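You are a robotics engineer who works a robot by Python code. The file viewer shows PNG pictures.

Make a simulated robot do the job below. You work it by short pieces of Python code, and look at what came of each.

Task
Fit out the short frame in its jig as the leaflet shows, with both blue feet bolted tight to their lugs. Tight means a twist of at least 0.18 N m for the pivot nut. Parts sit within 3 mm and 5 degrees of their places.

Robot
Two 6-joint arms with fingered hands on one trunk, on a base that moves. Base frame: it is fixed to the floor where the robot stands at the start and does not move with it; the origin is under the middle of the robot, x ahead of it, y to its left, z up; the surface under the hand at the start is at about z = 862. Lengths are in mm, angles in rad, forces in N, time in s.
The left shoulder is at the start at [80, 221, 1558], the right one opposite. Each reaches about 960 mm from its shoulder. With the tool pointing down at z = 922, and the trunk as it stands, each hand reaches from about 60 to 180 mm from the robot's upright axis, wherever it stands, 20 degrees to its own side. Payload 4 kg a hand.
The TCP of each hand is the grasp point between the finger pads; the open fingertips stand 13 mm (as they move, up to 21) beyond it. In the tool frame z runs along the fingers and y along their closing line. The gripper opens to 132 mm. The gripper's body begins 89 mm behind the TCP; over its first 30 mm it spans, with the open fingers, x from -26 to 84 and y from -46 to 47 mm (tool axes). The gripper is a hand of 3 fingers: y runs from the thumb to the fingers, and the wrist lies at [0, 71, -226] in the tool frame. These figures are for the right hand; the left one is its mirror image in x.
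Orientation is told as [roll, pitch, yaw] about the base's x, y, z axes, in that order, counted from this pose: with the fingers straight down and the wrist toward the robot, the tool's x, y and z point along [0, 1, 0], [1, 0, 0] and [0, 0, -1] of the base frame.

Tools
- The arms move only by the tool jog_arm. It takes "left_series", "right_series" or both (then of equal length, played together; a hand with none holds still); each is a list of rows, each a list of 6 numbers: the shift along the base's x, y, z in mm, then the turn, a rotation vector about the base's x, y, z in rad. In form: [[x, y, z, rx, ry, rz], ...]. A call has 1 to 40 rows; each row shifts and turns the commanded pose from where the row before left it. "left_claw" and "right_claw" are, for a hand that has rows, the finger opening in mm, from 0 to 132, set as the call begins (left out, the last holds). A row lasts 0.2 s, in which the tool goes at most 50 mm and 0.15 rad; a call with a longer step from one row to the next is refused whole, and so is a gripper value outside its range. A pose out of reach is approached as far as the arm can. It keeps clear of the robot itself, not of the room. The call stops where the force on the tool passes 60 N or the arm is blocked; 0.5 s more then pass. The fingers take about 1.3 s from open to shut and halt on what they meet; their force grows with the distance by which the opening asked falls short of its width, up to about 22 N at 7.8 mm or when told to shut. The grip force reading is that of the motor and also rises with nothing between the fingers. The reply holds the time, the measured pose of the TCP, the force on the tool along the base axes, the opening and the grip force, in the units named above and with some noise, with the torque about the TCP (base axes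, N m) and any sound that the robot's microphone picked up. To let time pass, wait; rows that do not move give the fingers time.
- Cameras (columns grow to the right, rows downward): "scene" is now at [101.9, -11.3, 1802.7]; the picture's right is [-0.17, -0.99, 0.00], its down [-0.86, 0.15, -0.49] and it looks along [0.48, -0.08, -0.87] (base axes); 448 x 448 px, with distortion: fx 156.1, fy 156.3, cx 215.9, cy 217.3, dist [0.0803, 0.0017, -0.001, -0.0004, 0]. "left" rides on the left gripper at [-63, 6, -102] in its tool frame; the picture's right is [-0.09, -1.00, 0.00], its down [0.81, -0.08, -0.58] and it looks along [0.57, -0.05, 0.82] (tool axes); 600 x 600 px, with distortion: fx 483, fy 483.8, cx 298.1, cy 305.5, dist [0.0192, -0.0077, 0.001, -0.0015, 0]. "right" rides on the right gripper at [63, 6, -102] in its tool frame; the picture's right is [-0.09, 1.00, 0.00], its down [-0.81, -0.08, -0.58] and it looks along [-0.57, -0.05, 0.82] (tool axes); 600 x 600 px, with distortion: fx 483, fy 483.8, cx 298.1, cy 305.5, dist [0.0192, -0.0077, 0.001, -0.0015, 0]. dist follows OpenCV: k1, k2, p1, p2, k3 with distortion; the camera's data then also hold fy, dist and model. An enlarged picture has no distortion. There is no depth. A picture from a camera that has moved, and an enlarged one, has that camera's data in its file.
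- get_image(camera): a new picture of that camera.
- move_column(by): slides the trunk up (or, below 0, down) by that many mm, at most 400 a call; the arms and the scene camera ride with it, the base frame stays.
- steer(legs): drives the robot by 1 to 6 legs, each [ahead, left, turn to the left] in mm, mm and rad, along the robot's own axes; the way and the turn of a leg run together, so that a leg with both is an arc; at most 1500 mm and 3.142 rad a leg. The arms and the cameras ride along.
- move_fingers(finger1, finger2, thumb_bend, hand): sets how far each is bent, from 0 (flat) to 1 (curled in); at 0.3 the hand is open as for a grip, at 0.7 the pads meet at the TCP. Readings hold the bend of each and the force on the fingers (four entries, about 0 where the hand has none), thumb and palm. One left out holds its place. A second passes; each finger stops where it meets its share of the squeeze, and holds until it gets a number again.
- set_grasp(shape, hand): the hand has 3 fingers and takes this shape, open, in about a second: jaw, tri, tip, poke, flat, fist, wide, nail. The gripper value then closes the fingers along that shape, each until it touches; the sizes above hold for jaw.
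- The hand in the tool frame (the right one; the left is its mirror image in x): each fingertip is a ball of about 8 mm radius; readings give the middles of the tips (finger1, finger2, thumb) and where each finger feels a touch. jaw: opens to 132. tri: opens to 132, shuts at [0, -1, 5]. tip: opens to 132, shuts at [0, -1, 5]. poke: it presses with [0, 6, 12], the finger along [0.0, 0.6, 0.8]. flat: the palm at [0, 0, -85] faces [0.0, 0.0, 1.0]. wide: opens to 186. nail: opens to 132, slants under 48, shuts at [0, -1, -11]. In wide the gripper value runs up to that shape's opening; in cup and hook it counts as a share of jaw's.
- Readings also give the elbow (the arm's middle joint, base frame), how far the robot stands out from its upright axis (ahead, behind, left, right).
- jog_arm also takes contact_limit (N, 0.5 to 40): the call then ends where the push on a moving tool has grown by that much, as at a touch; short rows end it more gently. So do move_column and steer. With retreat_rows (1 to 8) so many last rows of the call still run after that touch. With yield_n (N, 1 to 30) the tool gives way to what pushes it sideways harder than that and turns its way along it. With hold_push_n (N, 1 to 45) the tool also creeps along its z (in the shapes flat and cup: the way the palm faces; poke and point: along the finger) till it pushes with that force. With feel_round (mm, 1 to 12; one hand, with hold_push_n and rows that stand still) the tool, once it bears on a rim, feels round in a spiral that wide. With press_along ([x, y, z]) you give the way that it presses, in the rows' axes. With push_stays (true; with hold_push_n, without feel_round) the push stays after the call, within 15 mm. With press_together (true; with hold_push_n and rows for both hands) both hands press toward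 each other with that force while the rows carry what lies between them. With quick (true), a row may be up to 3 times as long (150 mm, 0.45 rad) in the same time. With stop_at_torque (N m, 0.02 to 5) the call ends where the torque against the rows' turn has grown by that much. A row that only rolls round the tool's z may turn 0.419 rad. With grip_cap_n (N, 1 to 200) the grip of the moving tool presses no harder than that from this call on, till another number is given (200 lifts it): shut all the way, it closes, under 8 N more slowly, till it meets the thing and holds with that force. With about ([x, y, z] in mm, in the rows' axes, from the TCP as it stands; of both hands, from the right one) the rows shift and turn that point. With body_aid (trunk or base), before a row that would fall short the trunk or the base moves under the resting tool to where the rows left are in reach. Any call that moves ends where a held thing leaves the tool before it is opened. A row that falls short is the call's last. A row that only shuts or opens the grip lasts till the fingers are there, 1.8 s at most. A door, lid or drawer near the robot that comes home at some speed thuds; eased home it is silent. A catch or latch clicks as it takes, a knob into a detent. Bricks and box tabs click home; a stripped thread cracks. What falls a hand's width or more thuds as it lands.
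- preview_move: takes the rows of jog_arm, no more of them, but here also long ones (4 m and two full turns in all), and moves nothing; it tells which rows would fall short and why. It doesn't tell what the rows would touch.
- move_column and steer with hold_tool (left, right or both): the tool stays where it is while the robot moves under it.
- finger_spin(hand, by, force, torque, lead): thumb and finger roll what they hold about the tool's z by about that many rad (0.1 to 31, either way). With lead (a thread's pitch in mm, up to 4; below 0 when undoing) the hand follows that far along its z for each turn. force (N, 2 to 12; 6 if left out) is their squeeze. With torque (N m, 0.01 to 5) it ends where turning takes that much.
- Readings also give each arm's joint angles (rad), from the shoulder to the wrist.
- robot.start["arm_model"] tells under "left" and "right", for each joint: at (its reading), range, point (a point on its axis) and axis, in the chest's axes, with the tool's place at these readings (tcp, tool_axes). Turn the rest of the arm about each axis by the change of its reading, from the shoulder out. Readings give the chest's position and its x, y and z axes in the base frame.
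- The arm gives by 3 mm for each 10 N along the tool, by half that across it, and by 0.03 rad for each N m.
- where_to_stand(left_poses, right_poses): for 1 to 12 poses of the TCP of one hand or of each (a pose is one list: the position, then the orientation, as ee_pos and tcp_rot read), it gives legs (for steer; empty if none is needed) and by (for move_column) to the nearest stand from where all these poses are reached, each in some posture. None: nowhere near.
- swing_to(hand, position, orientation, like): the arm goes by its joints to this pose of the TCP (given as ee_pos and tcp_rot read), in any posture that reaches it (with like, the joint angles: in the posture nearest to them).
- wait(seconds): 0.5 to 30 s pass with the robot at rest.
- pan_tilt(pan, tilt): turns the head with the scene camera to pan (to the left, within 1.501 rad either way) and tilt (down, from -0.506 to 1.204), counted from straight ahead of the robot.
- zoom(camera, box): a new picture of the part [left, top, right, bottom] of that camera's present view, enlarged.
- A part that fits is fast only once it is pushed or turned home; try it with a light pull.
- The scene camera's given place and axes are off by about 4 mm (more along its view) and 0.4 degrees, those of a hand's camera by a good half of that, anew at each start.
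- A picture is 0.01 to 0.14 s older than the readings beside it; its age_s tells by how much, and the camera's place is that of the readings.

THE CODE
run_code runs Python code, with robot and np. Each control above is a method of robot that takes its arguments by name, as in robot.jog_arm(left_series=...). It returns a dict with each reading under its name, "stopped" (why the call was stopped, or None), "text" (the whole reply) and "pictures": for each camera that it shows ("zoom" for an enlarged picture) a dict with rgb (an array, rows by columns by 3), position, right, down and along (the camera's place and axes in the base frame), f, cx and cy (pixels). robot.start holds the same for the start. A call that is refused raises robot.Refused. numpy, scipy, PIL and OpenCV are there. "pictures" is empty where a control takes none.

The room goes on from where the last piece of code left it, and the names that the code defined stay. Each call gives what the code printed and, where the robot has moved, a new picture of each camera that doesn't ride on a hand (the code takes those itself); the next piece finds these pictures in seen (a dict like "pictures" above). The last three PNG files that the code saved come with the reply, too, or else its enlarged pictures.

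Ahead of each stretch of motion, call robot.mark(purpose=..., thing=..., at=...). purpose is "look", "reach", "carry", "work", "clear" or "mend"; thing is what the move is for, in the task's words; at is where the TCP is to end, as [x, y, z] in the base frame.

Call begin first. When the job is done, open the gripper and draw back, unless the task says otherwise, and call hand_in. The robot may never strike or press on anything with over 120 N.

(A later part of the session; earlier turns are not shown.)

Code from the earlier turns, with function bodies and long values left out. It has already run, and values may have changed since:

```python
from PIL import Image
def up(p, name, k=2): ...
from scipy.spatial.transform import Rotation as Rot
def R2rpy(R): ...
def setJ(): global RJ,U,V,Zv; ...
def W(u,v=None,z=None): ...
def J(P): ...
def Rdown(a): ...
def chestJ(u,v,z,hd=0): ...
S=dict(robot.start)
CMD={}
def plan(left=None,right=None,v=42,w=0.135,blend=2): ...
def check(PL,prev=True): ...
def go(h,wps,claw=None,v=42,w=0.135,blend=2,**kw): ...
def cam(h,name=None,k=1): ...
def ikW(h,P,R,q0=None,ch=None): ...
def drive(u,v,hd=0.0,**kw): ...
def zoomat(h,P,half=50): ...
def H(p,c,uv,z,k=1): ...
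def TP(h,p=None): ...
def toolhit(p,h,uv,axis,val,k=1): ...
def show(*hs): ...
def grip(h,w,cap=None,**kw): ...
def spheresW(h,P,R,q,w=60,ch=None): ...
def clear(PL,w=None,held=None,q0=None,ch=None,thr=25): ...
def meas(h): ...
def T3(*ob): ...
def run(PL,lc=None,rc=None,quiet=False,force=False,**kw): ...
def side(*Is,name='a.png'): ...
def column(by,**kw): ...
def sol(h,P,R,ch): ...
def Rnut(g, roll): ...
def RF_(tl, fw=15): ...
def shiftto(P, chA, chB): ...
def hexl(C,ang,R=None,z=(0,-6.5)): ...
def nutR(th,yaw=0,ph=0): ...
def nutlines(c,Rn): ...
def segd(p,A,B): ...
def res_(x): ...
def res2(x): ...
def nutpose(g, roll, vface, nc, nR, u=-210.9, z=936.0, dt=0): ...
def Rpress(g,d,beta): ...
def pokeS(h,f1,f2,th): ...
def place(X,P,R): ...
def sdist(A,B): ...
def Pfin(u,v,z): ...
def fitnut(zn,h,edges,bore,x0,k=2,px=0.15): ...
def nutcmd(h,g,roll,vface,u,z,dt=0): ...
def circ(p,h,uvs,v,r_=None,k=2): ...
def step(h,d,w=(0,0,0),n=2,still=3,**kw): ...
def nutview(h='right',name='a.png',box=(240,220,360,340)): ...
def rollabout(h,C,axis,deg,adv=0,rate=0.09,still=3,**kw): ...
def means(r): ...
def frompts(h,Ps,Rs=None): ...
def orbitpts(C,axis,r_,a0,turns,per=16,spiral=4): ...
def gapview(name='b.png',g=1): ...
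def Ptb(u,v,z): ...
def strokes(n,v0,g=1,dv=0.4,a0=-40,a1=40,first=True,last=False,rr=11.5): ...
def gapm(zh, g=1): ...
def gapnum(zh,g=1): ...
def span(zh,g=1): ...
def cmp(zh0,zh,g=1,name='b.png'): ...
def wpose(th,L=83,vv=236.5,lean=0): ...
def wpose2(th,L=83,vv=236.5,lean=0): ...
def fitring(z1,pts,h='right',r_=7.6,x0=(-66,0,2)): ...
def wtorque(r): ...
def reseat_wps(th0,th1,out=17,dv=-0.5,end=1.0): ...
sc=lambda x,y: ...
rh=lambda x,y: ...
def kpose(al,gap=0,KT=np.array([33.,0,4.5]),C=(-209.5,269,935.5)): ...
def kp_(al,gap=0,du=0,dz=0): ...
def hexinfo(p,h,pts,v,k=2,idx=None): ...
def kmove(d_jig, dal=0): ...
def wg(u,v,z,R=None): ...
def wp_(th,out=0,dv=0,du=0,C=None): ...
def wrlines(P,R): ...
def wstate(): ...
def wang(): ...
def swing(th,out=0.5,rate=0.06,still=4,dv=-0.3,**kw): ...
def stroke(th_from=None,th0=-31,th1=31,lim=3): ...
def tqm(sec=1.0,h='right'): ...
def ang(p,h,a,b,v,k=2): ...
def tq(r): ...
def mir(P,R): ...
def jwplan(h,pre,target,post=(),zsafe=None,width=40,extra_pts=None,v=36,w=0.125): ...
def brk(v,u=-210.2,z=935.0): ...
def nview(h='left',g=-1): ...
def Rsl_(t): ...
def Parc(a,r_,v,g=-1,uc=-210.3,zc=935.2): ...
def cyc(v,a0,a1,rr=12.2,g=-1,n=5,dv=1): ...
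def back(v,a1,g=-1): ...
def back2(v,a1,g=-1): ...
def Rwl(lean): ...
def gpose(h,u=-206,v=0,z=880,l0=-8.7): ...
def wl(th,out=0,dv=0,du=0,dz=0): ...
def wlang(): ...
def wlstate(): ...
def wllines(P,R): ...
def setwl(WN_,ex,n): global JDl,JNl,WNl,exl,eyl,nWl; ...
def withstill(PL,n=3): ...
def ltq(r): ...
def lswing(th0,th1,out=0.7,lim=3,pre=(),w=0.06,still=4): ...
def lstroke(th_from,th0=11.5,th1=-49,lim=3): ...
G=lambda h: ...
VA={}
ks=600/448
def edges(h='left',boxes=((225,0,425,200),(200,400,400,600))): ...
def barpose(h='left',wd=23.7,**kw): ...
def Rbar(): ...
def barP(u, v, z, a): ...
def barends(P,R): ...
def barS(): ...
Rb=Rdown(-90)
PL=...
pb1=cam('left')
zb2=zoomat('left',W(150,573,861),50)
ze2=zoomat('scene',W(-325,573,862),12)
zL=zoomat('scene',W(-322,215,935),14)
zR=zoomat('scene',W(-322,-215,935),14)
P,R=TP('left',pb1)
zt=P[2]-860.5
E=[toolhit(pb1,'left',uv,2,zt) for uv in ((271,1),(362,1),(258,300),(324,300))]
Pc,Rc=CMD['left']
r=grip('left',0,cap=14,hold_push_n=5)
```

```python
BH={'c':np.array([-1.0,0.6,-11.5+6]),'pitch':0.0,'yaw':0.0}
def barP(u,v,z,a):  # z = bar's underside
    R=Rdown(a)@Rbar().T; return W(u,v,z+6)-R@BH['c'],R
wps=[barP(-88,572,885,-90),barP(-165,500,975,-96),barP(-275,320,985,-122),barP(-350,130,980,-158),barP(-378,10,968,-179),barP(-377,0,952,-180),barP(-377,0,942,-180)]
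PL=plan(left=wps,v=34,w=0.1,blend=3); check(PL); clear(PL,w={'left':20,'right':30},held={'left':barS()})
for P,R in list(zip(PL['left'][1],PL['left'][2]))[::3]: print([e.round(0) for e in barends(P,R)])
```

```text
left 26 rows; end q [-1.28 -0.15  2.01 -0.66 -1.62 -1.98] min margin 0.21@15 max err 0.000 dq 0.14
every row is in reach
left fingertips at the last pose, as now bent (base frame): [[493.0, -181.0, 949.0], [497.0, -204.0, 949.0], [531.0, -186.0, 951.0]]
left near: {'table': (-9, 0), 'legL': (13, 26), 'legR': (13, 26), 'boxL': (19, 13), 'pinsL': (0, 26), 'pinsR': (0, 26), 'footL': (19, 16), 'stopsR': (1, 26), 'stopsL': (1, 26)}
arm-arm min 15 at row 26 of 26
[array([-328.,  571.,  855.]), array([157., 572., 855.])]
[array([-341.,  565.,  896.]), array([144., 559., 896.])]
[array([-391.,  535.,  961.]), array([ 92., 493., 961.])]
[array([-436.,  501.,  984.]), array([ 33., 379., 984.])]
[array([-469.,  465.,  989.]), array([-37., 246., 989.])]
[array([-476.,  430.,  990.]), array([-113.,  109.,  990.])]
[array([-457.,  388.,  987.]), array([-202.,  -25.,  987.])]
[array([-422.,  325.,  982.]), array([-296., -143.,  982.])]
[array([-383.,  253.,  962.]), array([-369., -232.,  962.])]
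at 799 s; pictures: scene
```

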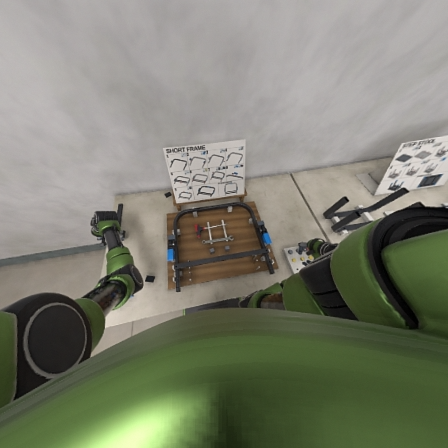

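```python
P,R=PL['left'][1][-1],PL['left'][2][-1]; q,_=ikW('left',P,R,np.array([-1.28,-0.15,0,2.01,-0.66,-1.62,-1.98]))
A=spheresW('left',P,R,q,20); B=spheresW('right',*CMD['right'],np.array(S['right_joint angles']),30)
D=np.linalg.norm(A[:,None,:3]-B[None,:,:3],axis=2)-A[:,None,3]-B[None,:,3]; i,j=np.unravel_index(D.argmin(),D.shape); print(D.min(),J(A[i,:3]),A[i,3],J(B[j,:3]),B[j,3],J(S['right_elbow']))
```

```text
13.75591840343455 [-447.4  -21.  1168.5] 50.0 [-556.57  -75.35 1147.44] 60.0 [-554.2   -66.56 1111.2 ]
at 799 s; pictures: none, as the robot has not moved
```

```python
robot.mark(purpose='carry',thing='second cross bar',at=[float(x) for x in W(-377,0,921)])
r=run(PL); barpose(boxes=((225,0,425,200),(200,350,400,550))); print(S['left_touch'],S['left_width'])
zL=zoomat('scene',W(-377,215,935),14); zR=zoomat('scene',W(-377,-215,935),14); side(zL,zR,name='a.png'); zr_=zoomat('right',W(-377,-235,940),50); side(cam('left'),zr_,name='b.png')
```

```text
left J [-376.07   -3.01  937.33] err [ 0.33 -2.01 -5.17] rot err [-0.03 -0.08  0.04] F [ 1.04  0.12 -2.5 ] T [ 0.    0.   -0.01] w 19.8 g 13.8 [5.8, 5.6, 0.0, 0.0, 11.4, 0.0] q [-1.29 -0.15  2.   -0.67 -1.62 -1.97]
 t 804.8 stopped: None
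pts [[-59.28, 0.21, -10.69], [-31.73, 0.18, -10.94], [17.97, 0.19, -11.52], [22.65, 1.39, -51.89]]
y0 0.61 yaw 0.51  z0 -25.19 pitch -17.87 t 804.8
[[-11.7, 11.5, -11.9], [11.4, 11.2, -11.4], [0.1, -12.1, -11.3]] 19.8
at 805 s; pictures: scene, a.png, b.png
```

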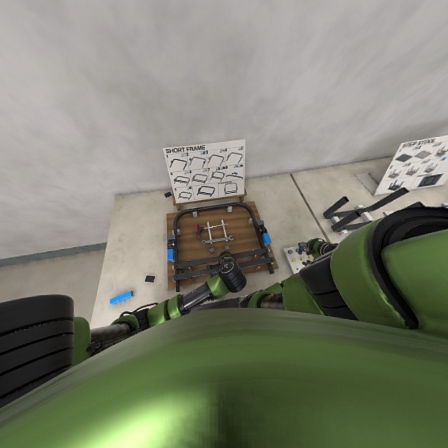

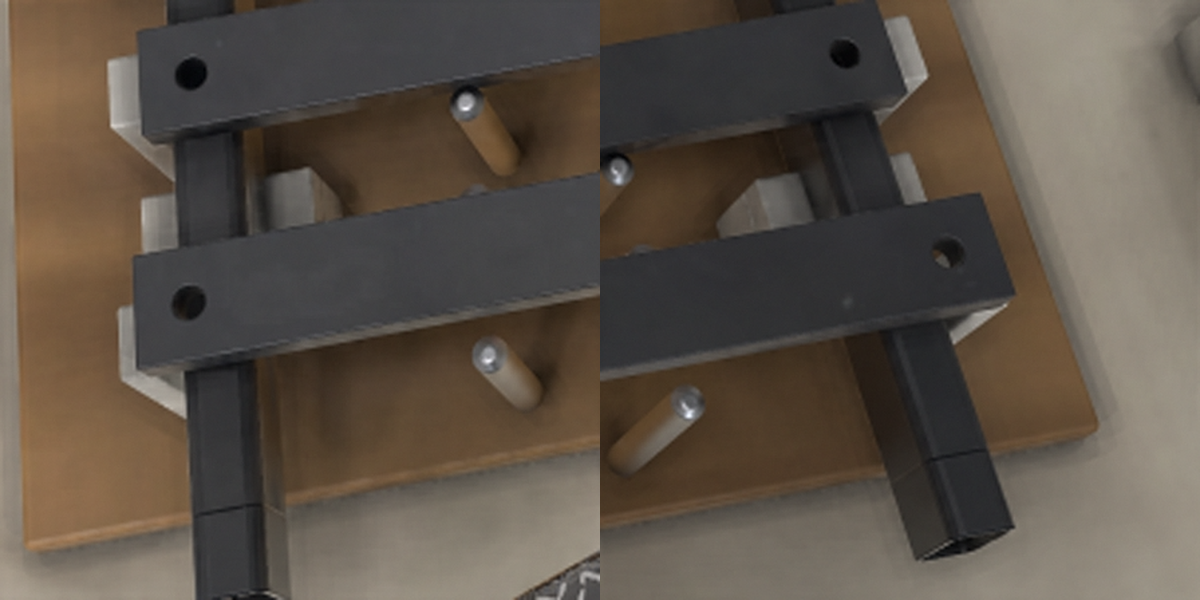

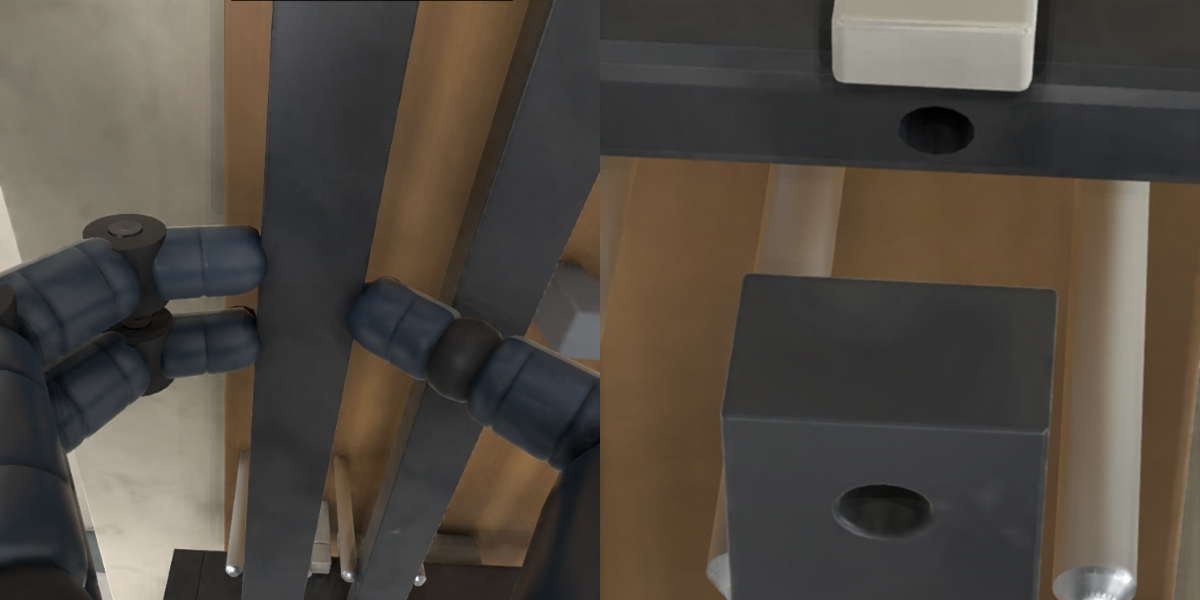

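```python
X,e=T3((zR,'scene',(348,252),ks),(zr_,'right',(284,512),1)); print('right hole',X,e,'leg hole by RH',H(zr_,'right',(337,130),920.6))
for z in (944,947,950,953): print(z,H(zL,'scene',(188,302),z,ks).round(1),H(zR,'scene',(348,252),z,ks).round(1))
print('bar1',H(zL,'scene',(191,73),932.4,ks),H(zR,'scene',(244,53),932.4,ks))
```

```text
right hole [-376.68 -230.78  954.72] [0.69, 0.69] leg hole by RH [-378.43 -231.16  920.6 ]
944 [-374.   231.3  944. ] [-374. -235.  944.]
947 [-374.5  230.7  947. ] [-374.6 -233.8  947. ]
950 [-375.1  230.1  950. ] [-375.1 -232.7  950. ]
953 [-375.6  229.5  953. ] [-375.7 -231.5  953. ]
bar1 [-322.09  230.33  932.4 ] [-322.01 -231.16  932.4 ]
at 805 s; pictures: none, as the robot has not moved
```

```python
Pc,Rc=CMD['left']; Rn=Rot.from_rotvec(RJ@np.radians([0.68,0,0.14])).as_matrix()@Rc; P1=Pc+RJ@np.array([-1.65,0,-7])
r=run(withstill(plan(left=[(P1,Rn),(P1-Zv*17,Rn)],v=3,blend=0.5),2),contact_limit=3.0)
zL=zoomat('scene',W(-377,215,935),14); zR=zoomat('scene',W(-377,-215,935),14); side(zL,zR,name='a.png'); zr_=zoomat('right',W(-377,-235,932),50); side(cam('left'),zr_,name='b.png')
```

```text
left J [-377.83   -0.31  924.1 ] err [0.36 0.68 0.15] rot err [ 0.01 -0.01 -0.02] F [ 0.57 -0.81 -1.1 ] T [-0.    0.04  0.02] w 20.1 g 13.7 [7.2, 5.4, 0.1, 0.0, 13.0, 0.0] q [-1.3  -0.15  1.96 -0.67 -1.59 -1.94]
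 t 806.9 stopped: stopped in row 8 (left hand): the force on the tool changed by as much as was asked; the commanded pose now lies on the row's line, as far along as the tool got
   > stopped in row 8 (left hand): the force on the tool changed by as much as was asked; the commanded pose now lies on the row's line, as far along as the tool got
at 807 s; pictures: scene, a.png, b.png
```

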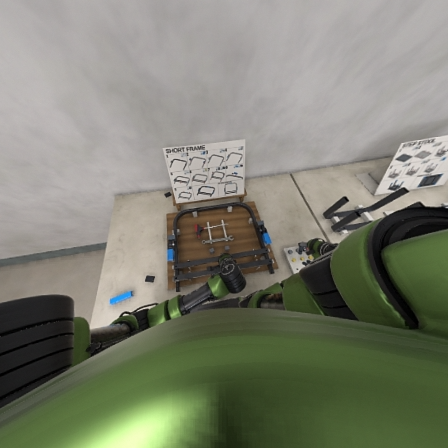

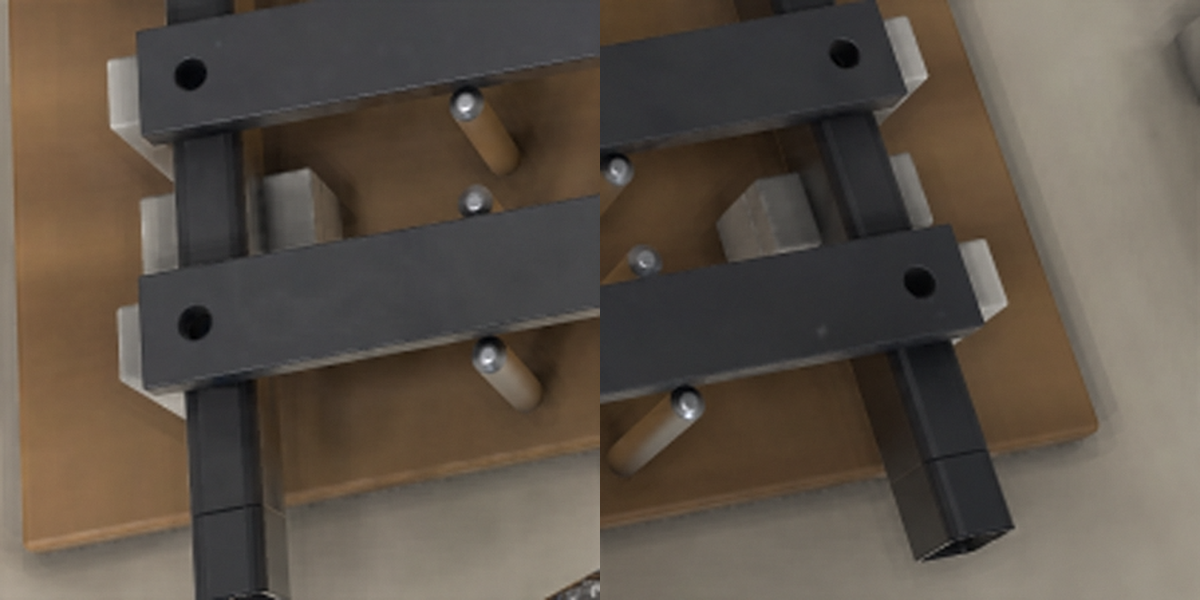

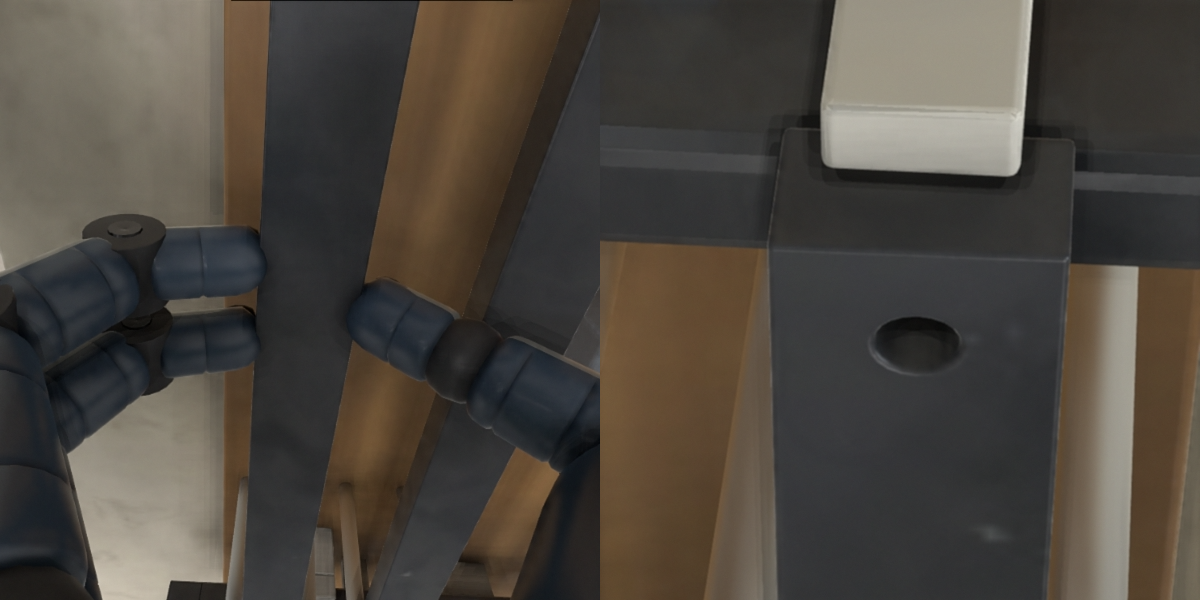

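```python
print('right',H(zR,'scene',(319,282),932.4,ks),H(zr_,'right',(316,345),932.4))
for z in (932.4,936,939): print(z,H(zL,'scene',(194,323),z,ks).round(1),[H(zL,'scene',p,z,ks).round(1) for p in ((138,277),(143,385))])
print('bar1',H(zL,'scene',(191,73),932.4,ks),[H(zL,'scene',p,932.4,ks).round(1) for p in ((137,31),(142,133))]); barpose(boxes=((225,0,425,200),(200,350,400,550)))
```

```text
right [-377.24 -230.64  932.4 ] [-378.73 -230.11  932.4 ]
932.4 [-376.4  232.5  932.4] [array([-364.5,  244.2,  932.4]), array([-387.3,  244.2,  932.4])]
936 [-377.   231.8  936. ] [array([-365.2,  243.4,  936. ]), array([-387.9,  243.4,  936. ])]
939 [-377.5  231.2  939. ] [array([-365.8,  242.8,  939. ]), array([-388.4,  242.7,  939. ])]
bar1 [-322.    230.26  932.4 ] [array([-310.4,  242. ,  932.4]), array([-333.5,  241.9,  932.4])]
pts [[-59.39, 0.52, -12.33], [-32.08, 0.44, -11.9], [17.93, 0.33, -11.57], [842.96, 42.74, 419.59]]
y0 1.68 yaw 2.78  z0 0.77 pitch 28.35 t 806.9
at 807 s; pictures: 2133_zoom.png, 2134_zoom.png
```

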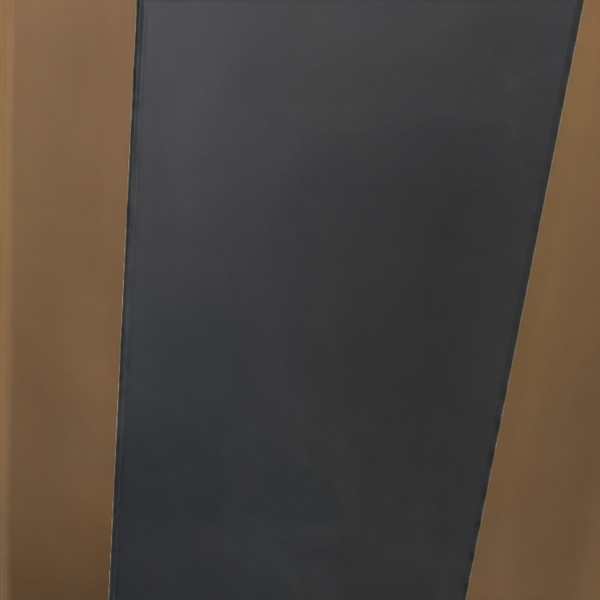

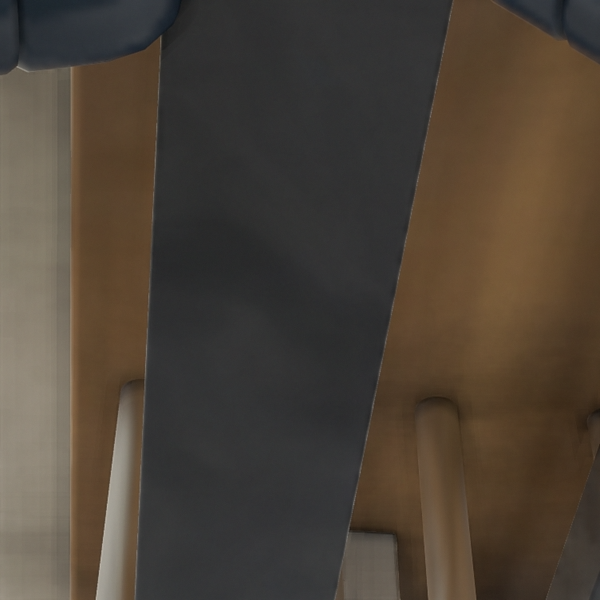

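```python
r=step('left',[0,-1.1,0],n=1,still=2)
Pc,Rc=CMD['left']
r=run(withstill(plan(left=[(Pc-Zv*7,Rc)],v=2.5,blend=0.5),2),contact_limit=3.0)
zL=zoomat('scene',W(-377,215,935),14); zR=zoomat('scene',W(-377,-215,935),14); side(zL,zR,name='a.png'); zr_=zoomat('right',W(-377,-235,932),50); side(cam('left'),zr_,name='b.png')
```

```text
left meanF [ 0.63  0.46 -1.82] fingers [7.0, 5.3, 0.0, 0.0, 13.3, 0.1] T [-0.01  0.    0.03]
right meanF [ 0.26  0.67 -0.05] fingers [0.0, 0.0, 0.1, 0.0, 0.0, 0.1] T [-0.01 -0.01  0.03]
  t 807.6 None
left J [-378.06   -2.32  922.35] err [0.26 0.9  0.07] rot err [ 0.04 -0.03 -0.03] F [ 0.97  0.34 -2.7 ] T [0. 0. 0.] w 20.1 g 14.6 [6.7, 5.1, 0.0, 0.1, 13.0, 0.1] q [-1.3  -0.15  1.96 -0.67 -1.59 -1.94]
 t 808.7 stopped: stopped in row 3 (left hand): the force on the tool changed by as much as was asked; the commanded pose now lies on the row's line, as far along as the tool got
   > stopped in row 3 (left hand): the force on the tool changed by as much as was asked; the commanded pose now lies on the row's line, as far along as the tool got
at 809 s; pictures: scene, a.png, b.png
```

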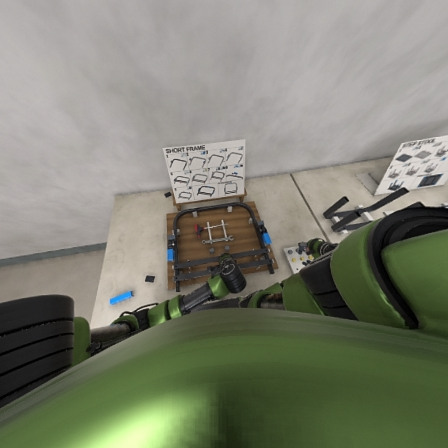

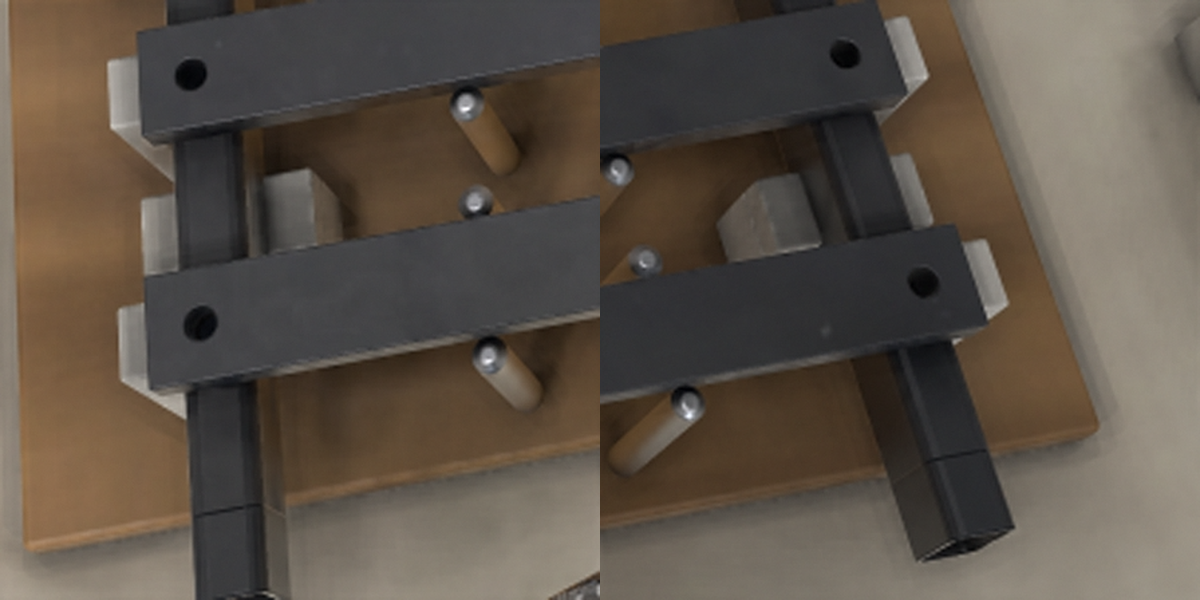

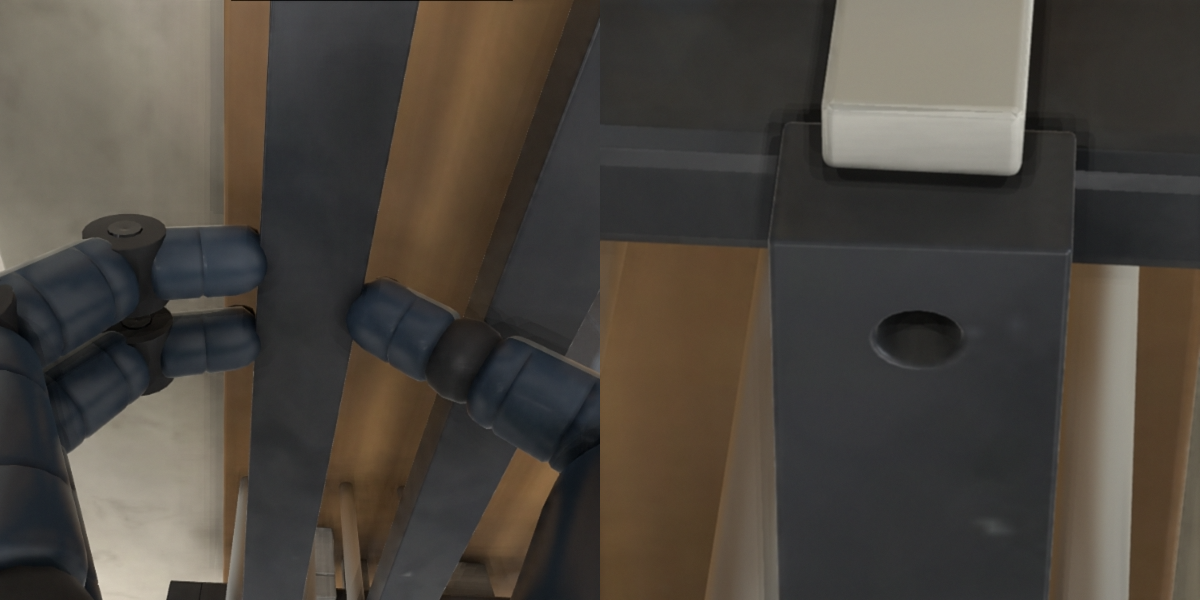

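```python
print('right',H(zR,'scene',(323,282),932.4,ks),[H(zL,'scene',(200,323),z,ks).round(1) for z in (932.4,936)])
r=step('left',[0,0,-2.5],n=2,still=3)
zL=zoomat('scene',W(-377,215,935),14); zR=zoomat('scene',W(-377,-215,935),14); side(zL,zR,name='a.png'); show('left')
```

```text
right [-377.33 -231.55  932.4 ] [array([-376.5,  231.2,  932.4]), array([-377.1,  230.5,  936. ])]
left meanF [ 0.27 -0.04 -1.89] fingers [6.8, 5.2, 0.1, 0.0, 12.6, 0.0] T [0.03 0.01 0.03]
right meanF [ 0.15  0.24 -0.47] fingers [0.1, 0.1, 0.0, 0.0, 0.0, 0.1] T [-0.02 -0.01  0.01]
  t 809.8 None
left J [-379.6    -2.76  920.67] err [-1.27  0.45  0.89] rot err [-0.17  0.03 -0.13] F [ 0.05 -0.31 -2.2 ] T [0.03 0.01 0.03] w 20.1 g 14.1 [6.8, 5.2, 0.1, 0.0, 12.6, 0.0] q [-1.3  -0.15  1.96 -0.67 -1.59 -1.93]
 t 809.8 stopped: None
at 810 s; pictures: scene, a.png
```

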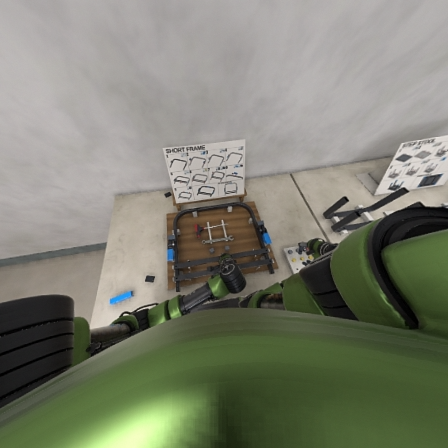

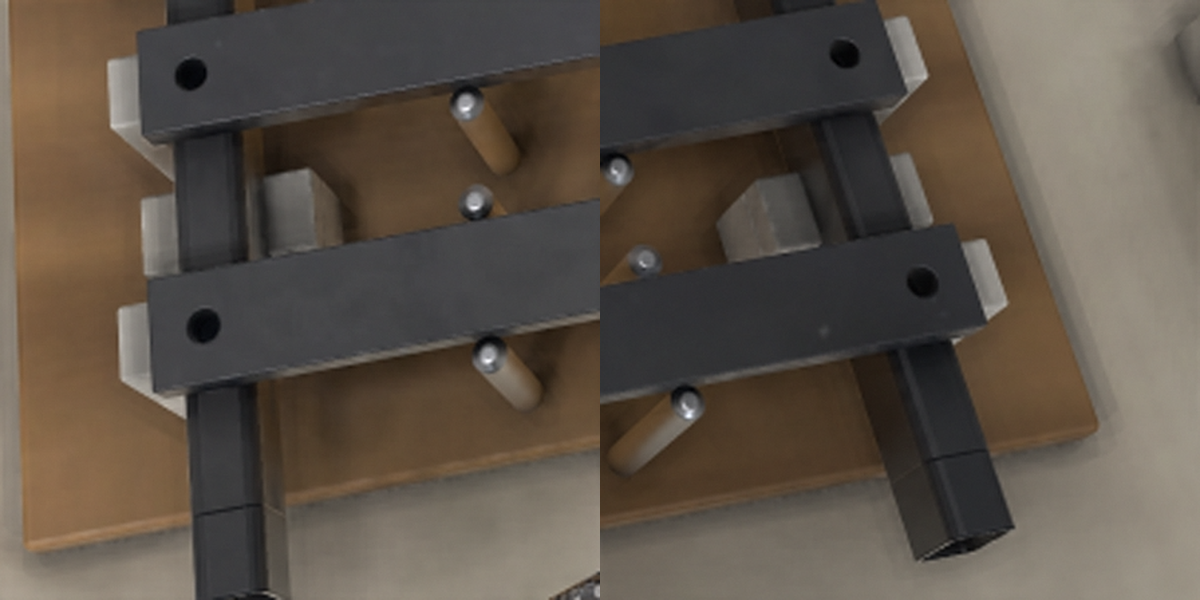

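```python
print(H(zL,'scene',(203,326),932.4,ks),H(zR,'scene',(322,282),932.4,ks))
robot.mark(purpose='clear',thing='second cross bar',at=[float(x) for x in W(-330,470,990)])
r=grip('left',34)
Pc,Rc=CMD['left']
PL=plan(left=[(Pc+Zv*45,Rc),(W(-350,180,1000),Rdown(-165)),(W(-330,470,990),Rdown(-130))],v=42,w=0.12,blend=2)
check(PL); clear(PL,w={'left':34})
r=run(PL)
pr=cam('right'); zp=zoomat('right',W(-382,-398,880),75); zt=zoomat('scene',W(-382,-420,880),20); side(zp,zt,name='a.png')
zL=zoomat('scene',W(-350,215,935),16); zR=zoomat('scene',W(-350,-215,935),16); side(zL,zR,name='b.png')
```

```text
[-377.24  230.51  932.4 ] [-377.27 -231.39  932.4 ]
left J [-378.59   -2.49  920.55] err [-0.27  0.72  0.77] rot err [-0.15  0.   -0.12] F [-0.38  0.17  0.4 ] T [ 0.04 -0.02  0.  ] w 34.0 g 0.1 [0.0, 0.0, 0.0, 0.0, 0.0, 0.1] q [-1.3  -0.15  1.95 -0.67 -1.58 -1.93]
 t 811.0 stopped: None
   > left_mean force: [0.0, 0.15, -0.22]
   > right_mean force: [0.04, 0.14, 0.01]
   tips [[-11.7, 24.9, -11.5], [11.8, 24.5, -11.3], [0.2, -26.1, -12.0]]
left 15 rows; end q [ 0.59 -0.47  2.4  -0.19 -1.26 -2.86] min margin 0.06@9 max err 0.000 dq 0.25
left hand would fall short: row 12, 13, 14, 15 (row 12: the arm would meet the robot's body; short by 10.0 mm and 0.017 rad; no clear posture reaches the last pose from here; it does with the base 0.0 mm ahead and 100.0 to the left; it does with the tool turned by [-0.244, -0.07, 0.0] rad about the base axes; with body_aid the robot looks for a place from which the rows are in reach)
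left fingertips at the last pose, as now bent (base frame): [[454.0, 268.0, 1002.0], [475.0, 256.0, 1002.0], [490.0, 306.0, 1003.0]]
left near: {}
arm-arm min 10 at row 0 of 15
NOT RUN: left hand would fall short: row 12, 13, 14, 15 (row 12: the arm would meet the robot's body; short by 10.0 mm and 0.017 rad; no clear posture reaches the last pose from here; it does with the base 0.0 mm ahead and 100.0 to the left; it does with the tool turned by [-0.244, -0.07, 0.0] rad about the base axes; with body_aid the robot looks for a place from which the rows are in reach)
left fingertips at the last pose, as now bent (base frame): [[454.0, 268.0, 1002.0], [475.0, 256.0, 1002.0], [490.0, 306.0, 1003.0]]
Traceback (most recent call last):
  File "code373", line 7, in <module>
    r=run(PL)
  File "code69", line 8, in run
    if not t.startswith('every row'): print('NOT RUN:',t); raise RuntimeError('preview')
                                                           ^^^^^^^^^^^^^^^^^^^^^^^^^^^^^
RuntimeError: preview
at 811 s; pictures: scene
```

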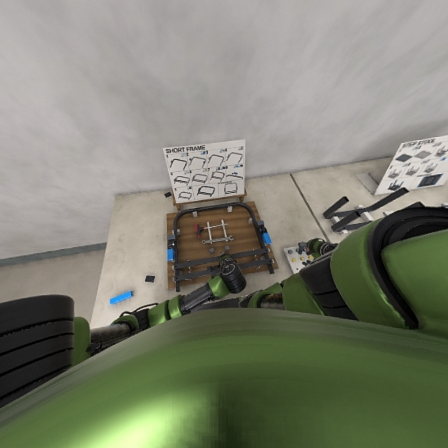

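```python
def ps(P,R): return [float(x) for x in P]+[float(x) for x in R2rpy(R)]
Rp=[ps(W(-382,-375,875),Rdown(-175)),ps(W(-427,-466,875),Rdown(-175)),ps(W(-322,-230,935),Rdown(-150)),ps(W(-377,-230,935),Rdown(-150)),ps(W(-377,-230,990),Rdown(-150)),ps(W(-322,230,935),Rdown(-60)),ps(W(-377,230,935),Rdown(-60)),ps(W(-455,-230,915),Rdown(-90))]
Lp=[ps(W(-455,230,915),Rdown(90)),ps(W(-346,379,850),Rdown(90))]
print(robot.where_to_stand(right_poses=Rp))
print(robot.where_to_stand(left_poses=Lp))
for c2 in (chestJ(-617,88,1570),chestJ(-690,40,1570),chestJ(-720,0,1560)):
    print('--',J(c2[:3]))
    for h,P,a in (('right',W(-427,-466,875),-175),('right',W(-377,-230,935),-150),('right',W(-322,230,935),-60),('right',W(-455,-230,915),-90),('right',W(-455,-230,915),90),('left',W(-455,230,915),90),('left',W(-455,230,915),-90),('left',W(-346,379,850),90),('left',W(-265,42,890),90),('left',W(-265,42,890),-90),('right',W(-265,-38,890),-90),('right',W(-265,-38,890),90)):
        print(h,J(P),a,sol(h,P,Rdown(a),c2)[-1:])
```

```text
{'stopped': None, 'text': 'legs: None\nby: None', 'legs': None, 'by': None, 'pictures': {}}
{'stopped': None, 'text': 'legs: []\nby: 0.0', 'legs': [], 'by': 0.0, 'pictures': {}}
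-- [-617.   88. 1570.]
right [-427. -466.  875.] -175 [[1.44, -0.08, 1.48, 0.71, -1.42, 1.5, 'm0.43']]
right [-377. -230.  935.] -150 [[0.9, -0.57, 2.03, 0.7, -1.4, 1.62, 'm0.53']]
right [-322.  230.  935.] -60 [[-0.87, 0.04, 1.53, 0.67, -1.36, 1.84, 'm0.65']]
right [-455. -230.  915.] -90 []
right [-455. -230.  915.] 90 [[0.29, -0.75, 2.05, -0.73, -1.17, -1.61, 'm0.40']]
left [-455.  230.  915.] 90 [[-0.09, -0.76, 2.05, 0.73, -1.3, 1.46, 'm0.39']]
left [-455.  230.  915.] -90 []
left [-346.  379.  850.] 90 [[0.62, -0.31, 1.62, 0.56, -1.73, 0.92, 'm0.27']]
left [-265.   42.  890.] 90 [[-0.62, -0.09, 1.54, 0.63, -1.09, 1.99, 'm0.91']]
left [-265.   42.  890.] -90 [[-0.88, 0.18, 1.22, -0.45, -1.94, -0.74, 'm0.06']]
right [-265.  -38.  890.] -90 [[-0.09, -0.25, 1.69, 0.71, -1.42, 1.55, 'm0.59']]
right [-265.  -38.  890.] 90 [[-0.54, -0.14, 1.59, -0.6, -1.81, -1.07, 'm0.20']]
-- [-690.   40. 1570.]
right [-427. -466.  875.] -175 [[1.19, -0.15, 1.55, 0.7, -1.25, 1.69, 'm0.68']]
right [-377. -230.  935.] -150 [[0.44, -0.49, 1.99, 0.62, -1.14, 2.01, 'm0.57']]
right [-322.  230.  935.] -60 [[-0.82, 0.28, 1.22, 0.69, -1.33, 1.75, 'm0.67']]
right [-455. -230.  915.] -90 [[0.64, -0.47, 1.92, 0.57, -1.87, 0.98, 'm0.14']]
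right [-455. -230.  915.] 90 [[-0.13, -0.57, 1.97, -0.69, -1.53, -1.36, 'm0.48']]
left [-455.  230.  915.] 90 [[0.24, -0.56, 1.97, 0.67, -1.6, 1.28, 'm0.40']]
left [-455.  230.  915.] -90 [[-0.56, -0.5, 1.94, -0.59, -1.82, -1.04, 'm0.19']]
left [-346.  379.  850.] 90 [[0.61, -0.09, 1.42, 0.56, -1.75, 0.94, 'm0.26']]
left [-265.   42.  890.] 90 [[-0.4, 0.02, 1.42, 0.68, -1.22, 1.8, 'm0.79']]
left [-265.   42.  890.] -90 [[-0.69, 0.23, 1.15, -0.54, -1.84, -0.9, 'm0.17']]
right [-265.  -38.  890.] -90 [[-0.2, -0.04, 1.49, 0.7, -1.35, 1.65, 'm0.66']]
right [-265.  -38.  890.] 90 [[-0.55, 0.1, 1.32, -0.6, -1.8, -1.05, 'm0.21']]
-- [-720.   -0. 1560.]
right [-427. -466.  875.] -175 [[1.04, -0.22, 1.64, 0.68, -1.18, 1.83, 'm0.83']]
right [-377. -230.  935.] -150 [[0.21, -0.45, 2.0, 0.52, -1.05, 2.26, 'm0.57']]
right [-322.  230.  935.] -60 [[-0.83, 0.44, 1.02, 0.69, -1.29, 1.73, 'm0.72']]
right [-455. -230.  915.] -90 [[0.4, -0.46, 1.94, 0.65, -1.76, 1.21, 'm0.25']]
right [-455. -230.  915.] 90 [[-0.31, -0.48, 1.95, -0.66, -1.7, -1.27, 'm0.31']]
left [-455.  230.  915.] 90 [[0.4, -0.46, 1.94, 0.65, -1.76, 1.21, 'm0.25']]
left [-455.  230.  915.] -90 [[-0.31, -0.48, 1.95, -0.66, -1.7, -1.27, 'm0.31']]
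left [-346.  379.  850.] 90 [[0.65, 0.03, 1.32, 0.55, -1.79, 0.92, 'm0.22']]
left [-265.   42.  890.] 90 [[-0.28, 0.05, 1.41, 0.69, -1.32, 1.72, 'm0.69']]
left [-265.   42.  890.] -90 [[-0.58, 0.23, 1.19, -0.59, -1.81, -1.02, 'm0.20']]
right [-265.  -38.  890.] -90 [[-0.29, 0.06, 1.41, 0.69, -1.31, 1.73, 'm0.70']]
right [-265.  -38.  890.] 90 [[-0.59, 0.23, 1.18, -0.58, -1.81, -1.01, 'm0.20']]
at 811 s; pictures: scene
```

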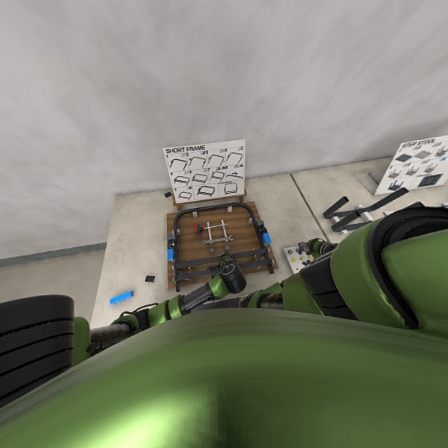

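```python
pr=cam('right'); TV={'r0':zoomat('right',W(-382,-398,880),75),'s0':zoomat('scene',W(-382,-420,880),20)}
r=column(1560-S['chest position'][2]); 
TV['r1']=cam('right')
robot.mark(purpose='reach',thing='first yellow pin',at=[float(x) for x in W(-382,-375,875)])
r=drive(-720,0)
zL=zoomat('scene',W(-350,215,935),16); zR=zoomat('scene',W(-350,-215,935),16); side(zL,zR,name='b.png')
side(TV['r0'],VA['tray'],name='a.png')
```

```text
chest z 1560.1 None
base J [-722.18   -1.1 ] hd -0.20242170326292183
left J [-483.2   -92.8  1000.42] err [ 0.12 -0.69  0.36] rot err [-0.01 -0.01  0.03] F [ 1.   -0.68  0.  ] T [-0.03 -0.01 -0.02] w 34.2 g 0.1 [0.0, 0.1, 0.1, 0.0, 0.0, 0.1] q [-1.3  -0.15  1.96 -0.67 -1.59 -1.93]
right J [-496.89 -465.35 1054.93] err [-0.51  0.61  0.12] rot err [-0.04  0.02 -0.06] F [-0.31 -0.05  0.7 ] T [-0.02 -0.02 -0.03] w 29.9 g 0.0 [0.0, 0.0, 0.0, 0.1, 0.0, 0.0] q [ 1.29 -0.28  2.23 -2.42  1.79 -1.23]
 t 814.4 stopped: None
at 814 s; pictures: scene, b.png, a.png
```

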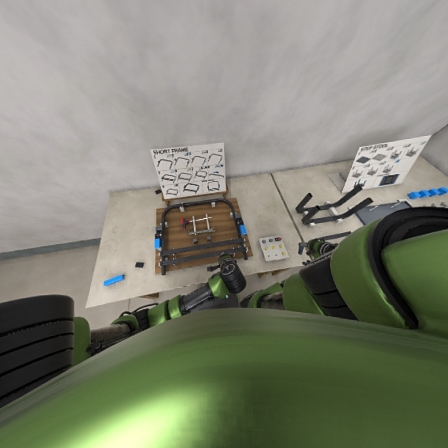

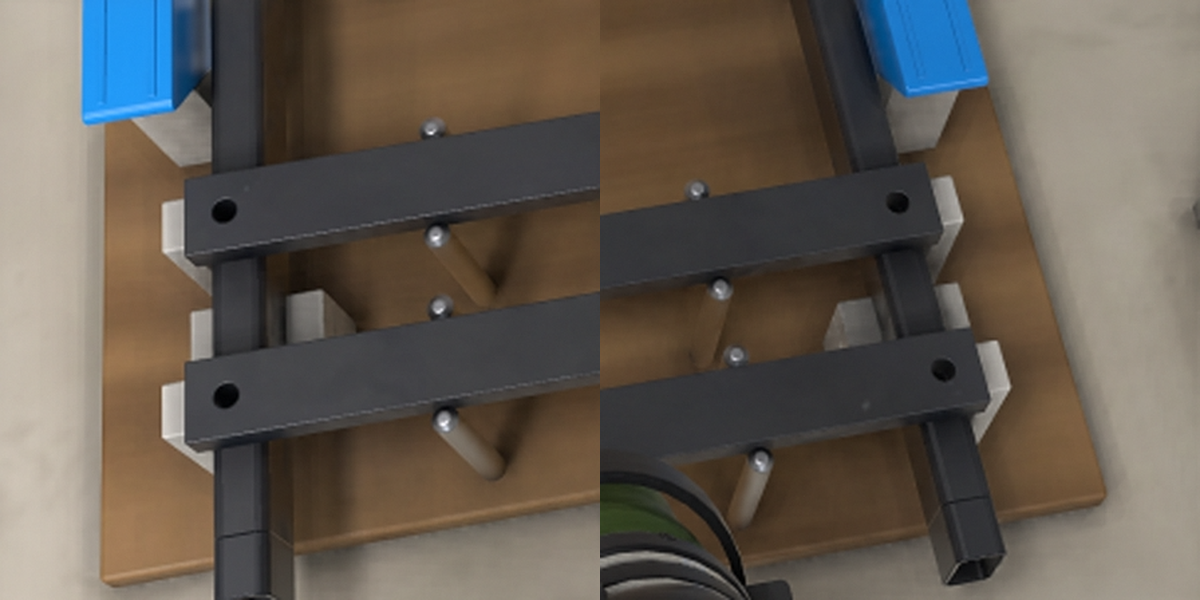

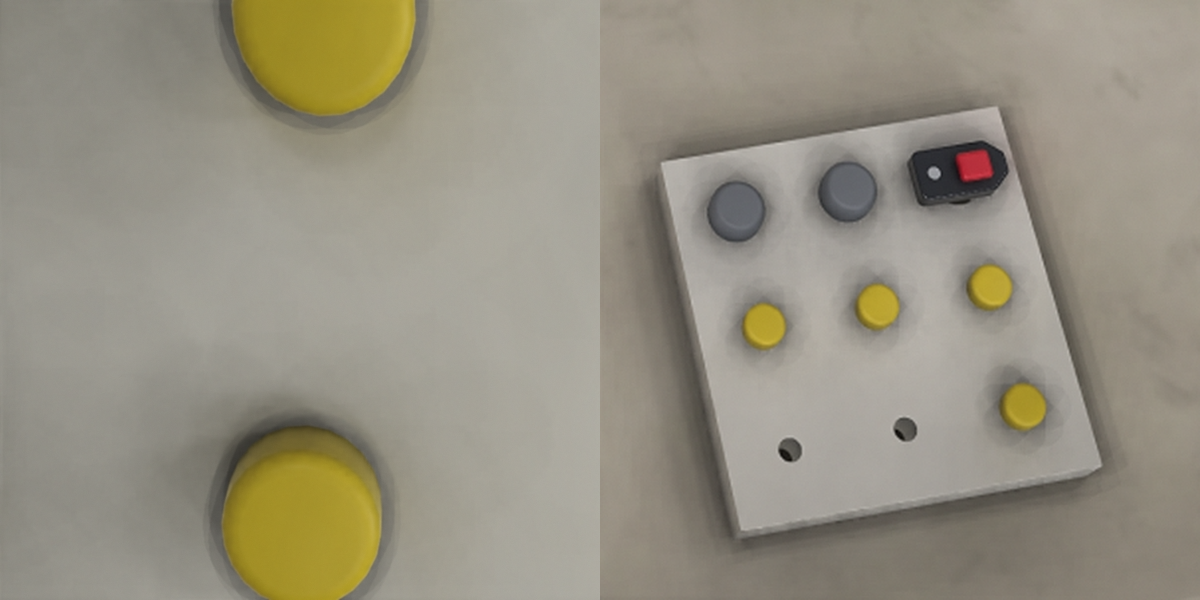

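```python
VC={}
for n,P,hf in (('legR',W(-350,-205,925),20),('legL',W(-350,205,925),20),('tray',W(-382,-420,880),20),('caps',W(-265,0,885),18),('endR',W(-425,-230,905),10),('endL',W(-425,230,905),10),('bcapN',W(-346,379,855),10),('bcapF',W(183,280,855),10),('grip',W(-402,500,860),16),('boxR',W(-175,-243,957),8),('boxL',W(-175,243,957),8),('bowL',W(-2,110,920),16),('bowC',W(-2,0,920),16)):
    VC[n]=zoomat('scene',P,hf)
a=robot.zoom(camera='scene',box=[154,162,192,200])['pictures']['zoom']; b=robot.zoom(camera='scene',box=[190,157,228,195])['pictures']['zoom']
I=Image.new('RGB',(1800,900)); I.paste(Image.fromarray(a['rgb']).resize((900,900),Image.LANCZOS),(0,0)); I.paste(Image.fromarray(b['rgb']).resize((900,900),Image.LANCZOS),(900,0)); I.save('a.png')
side(VC['bcapN'],VC['bcapF'],VC['grip'],name='b.png'); side(VC['caps'],VC['tray'],VC['bowL'],name='c.png')
```

```text
at 814 s; pictures: a.png, b.png, c.png
```

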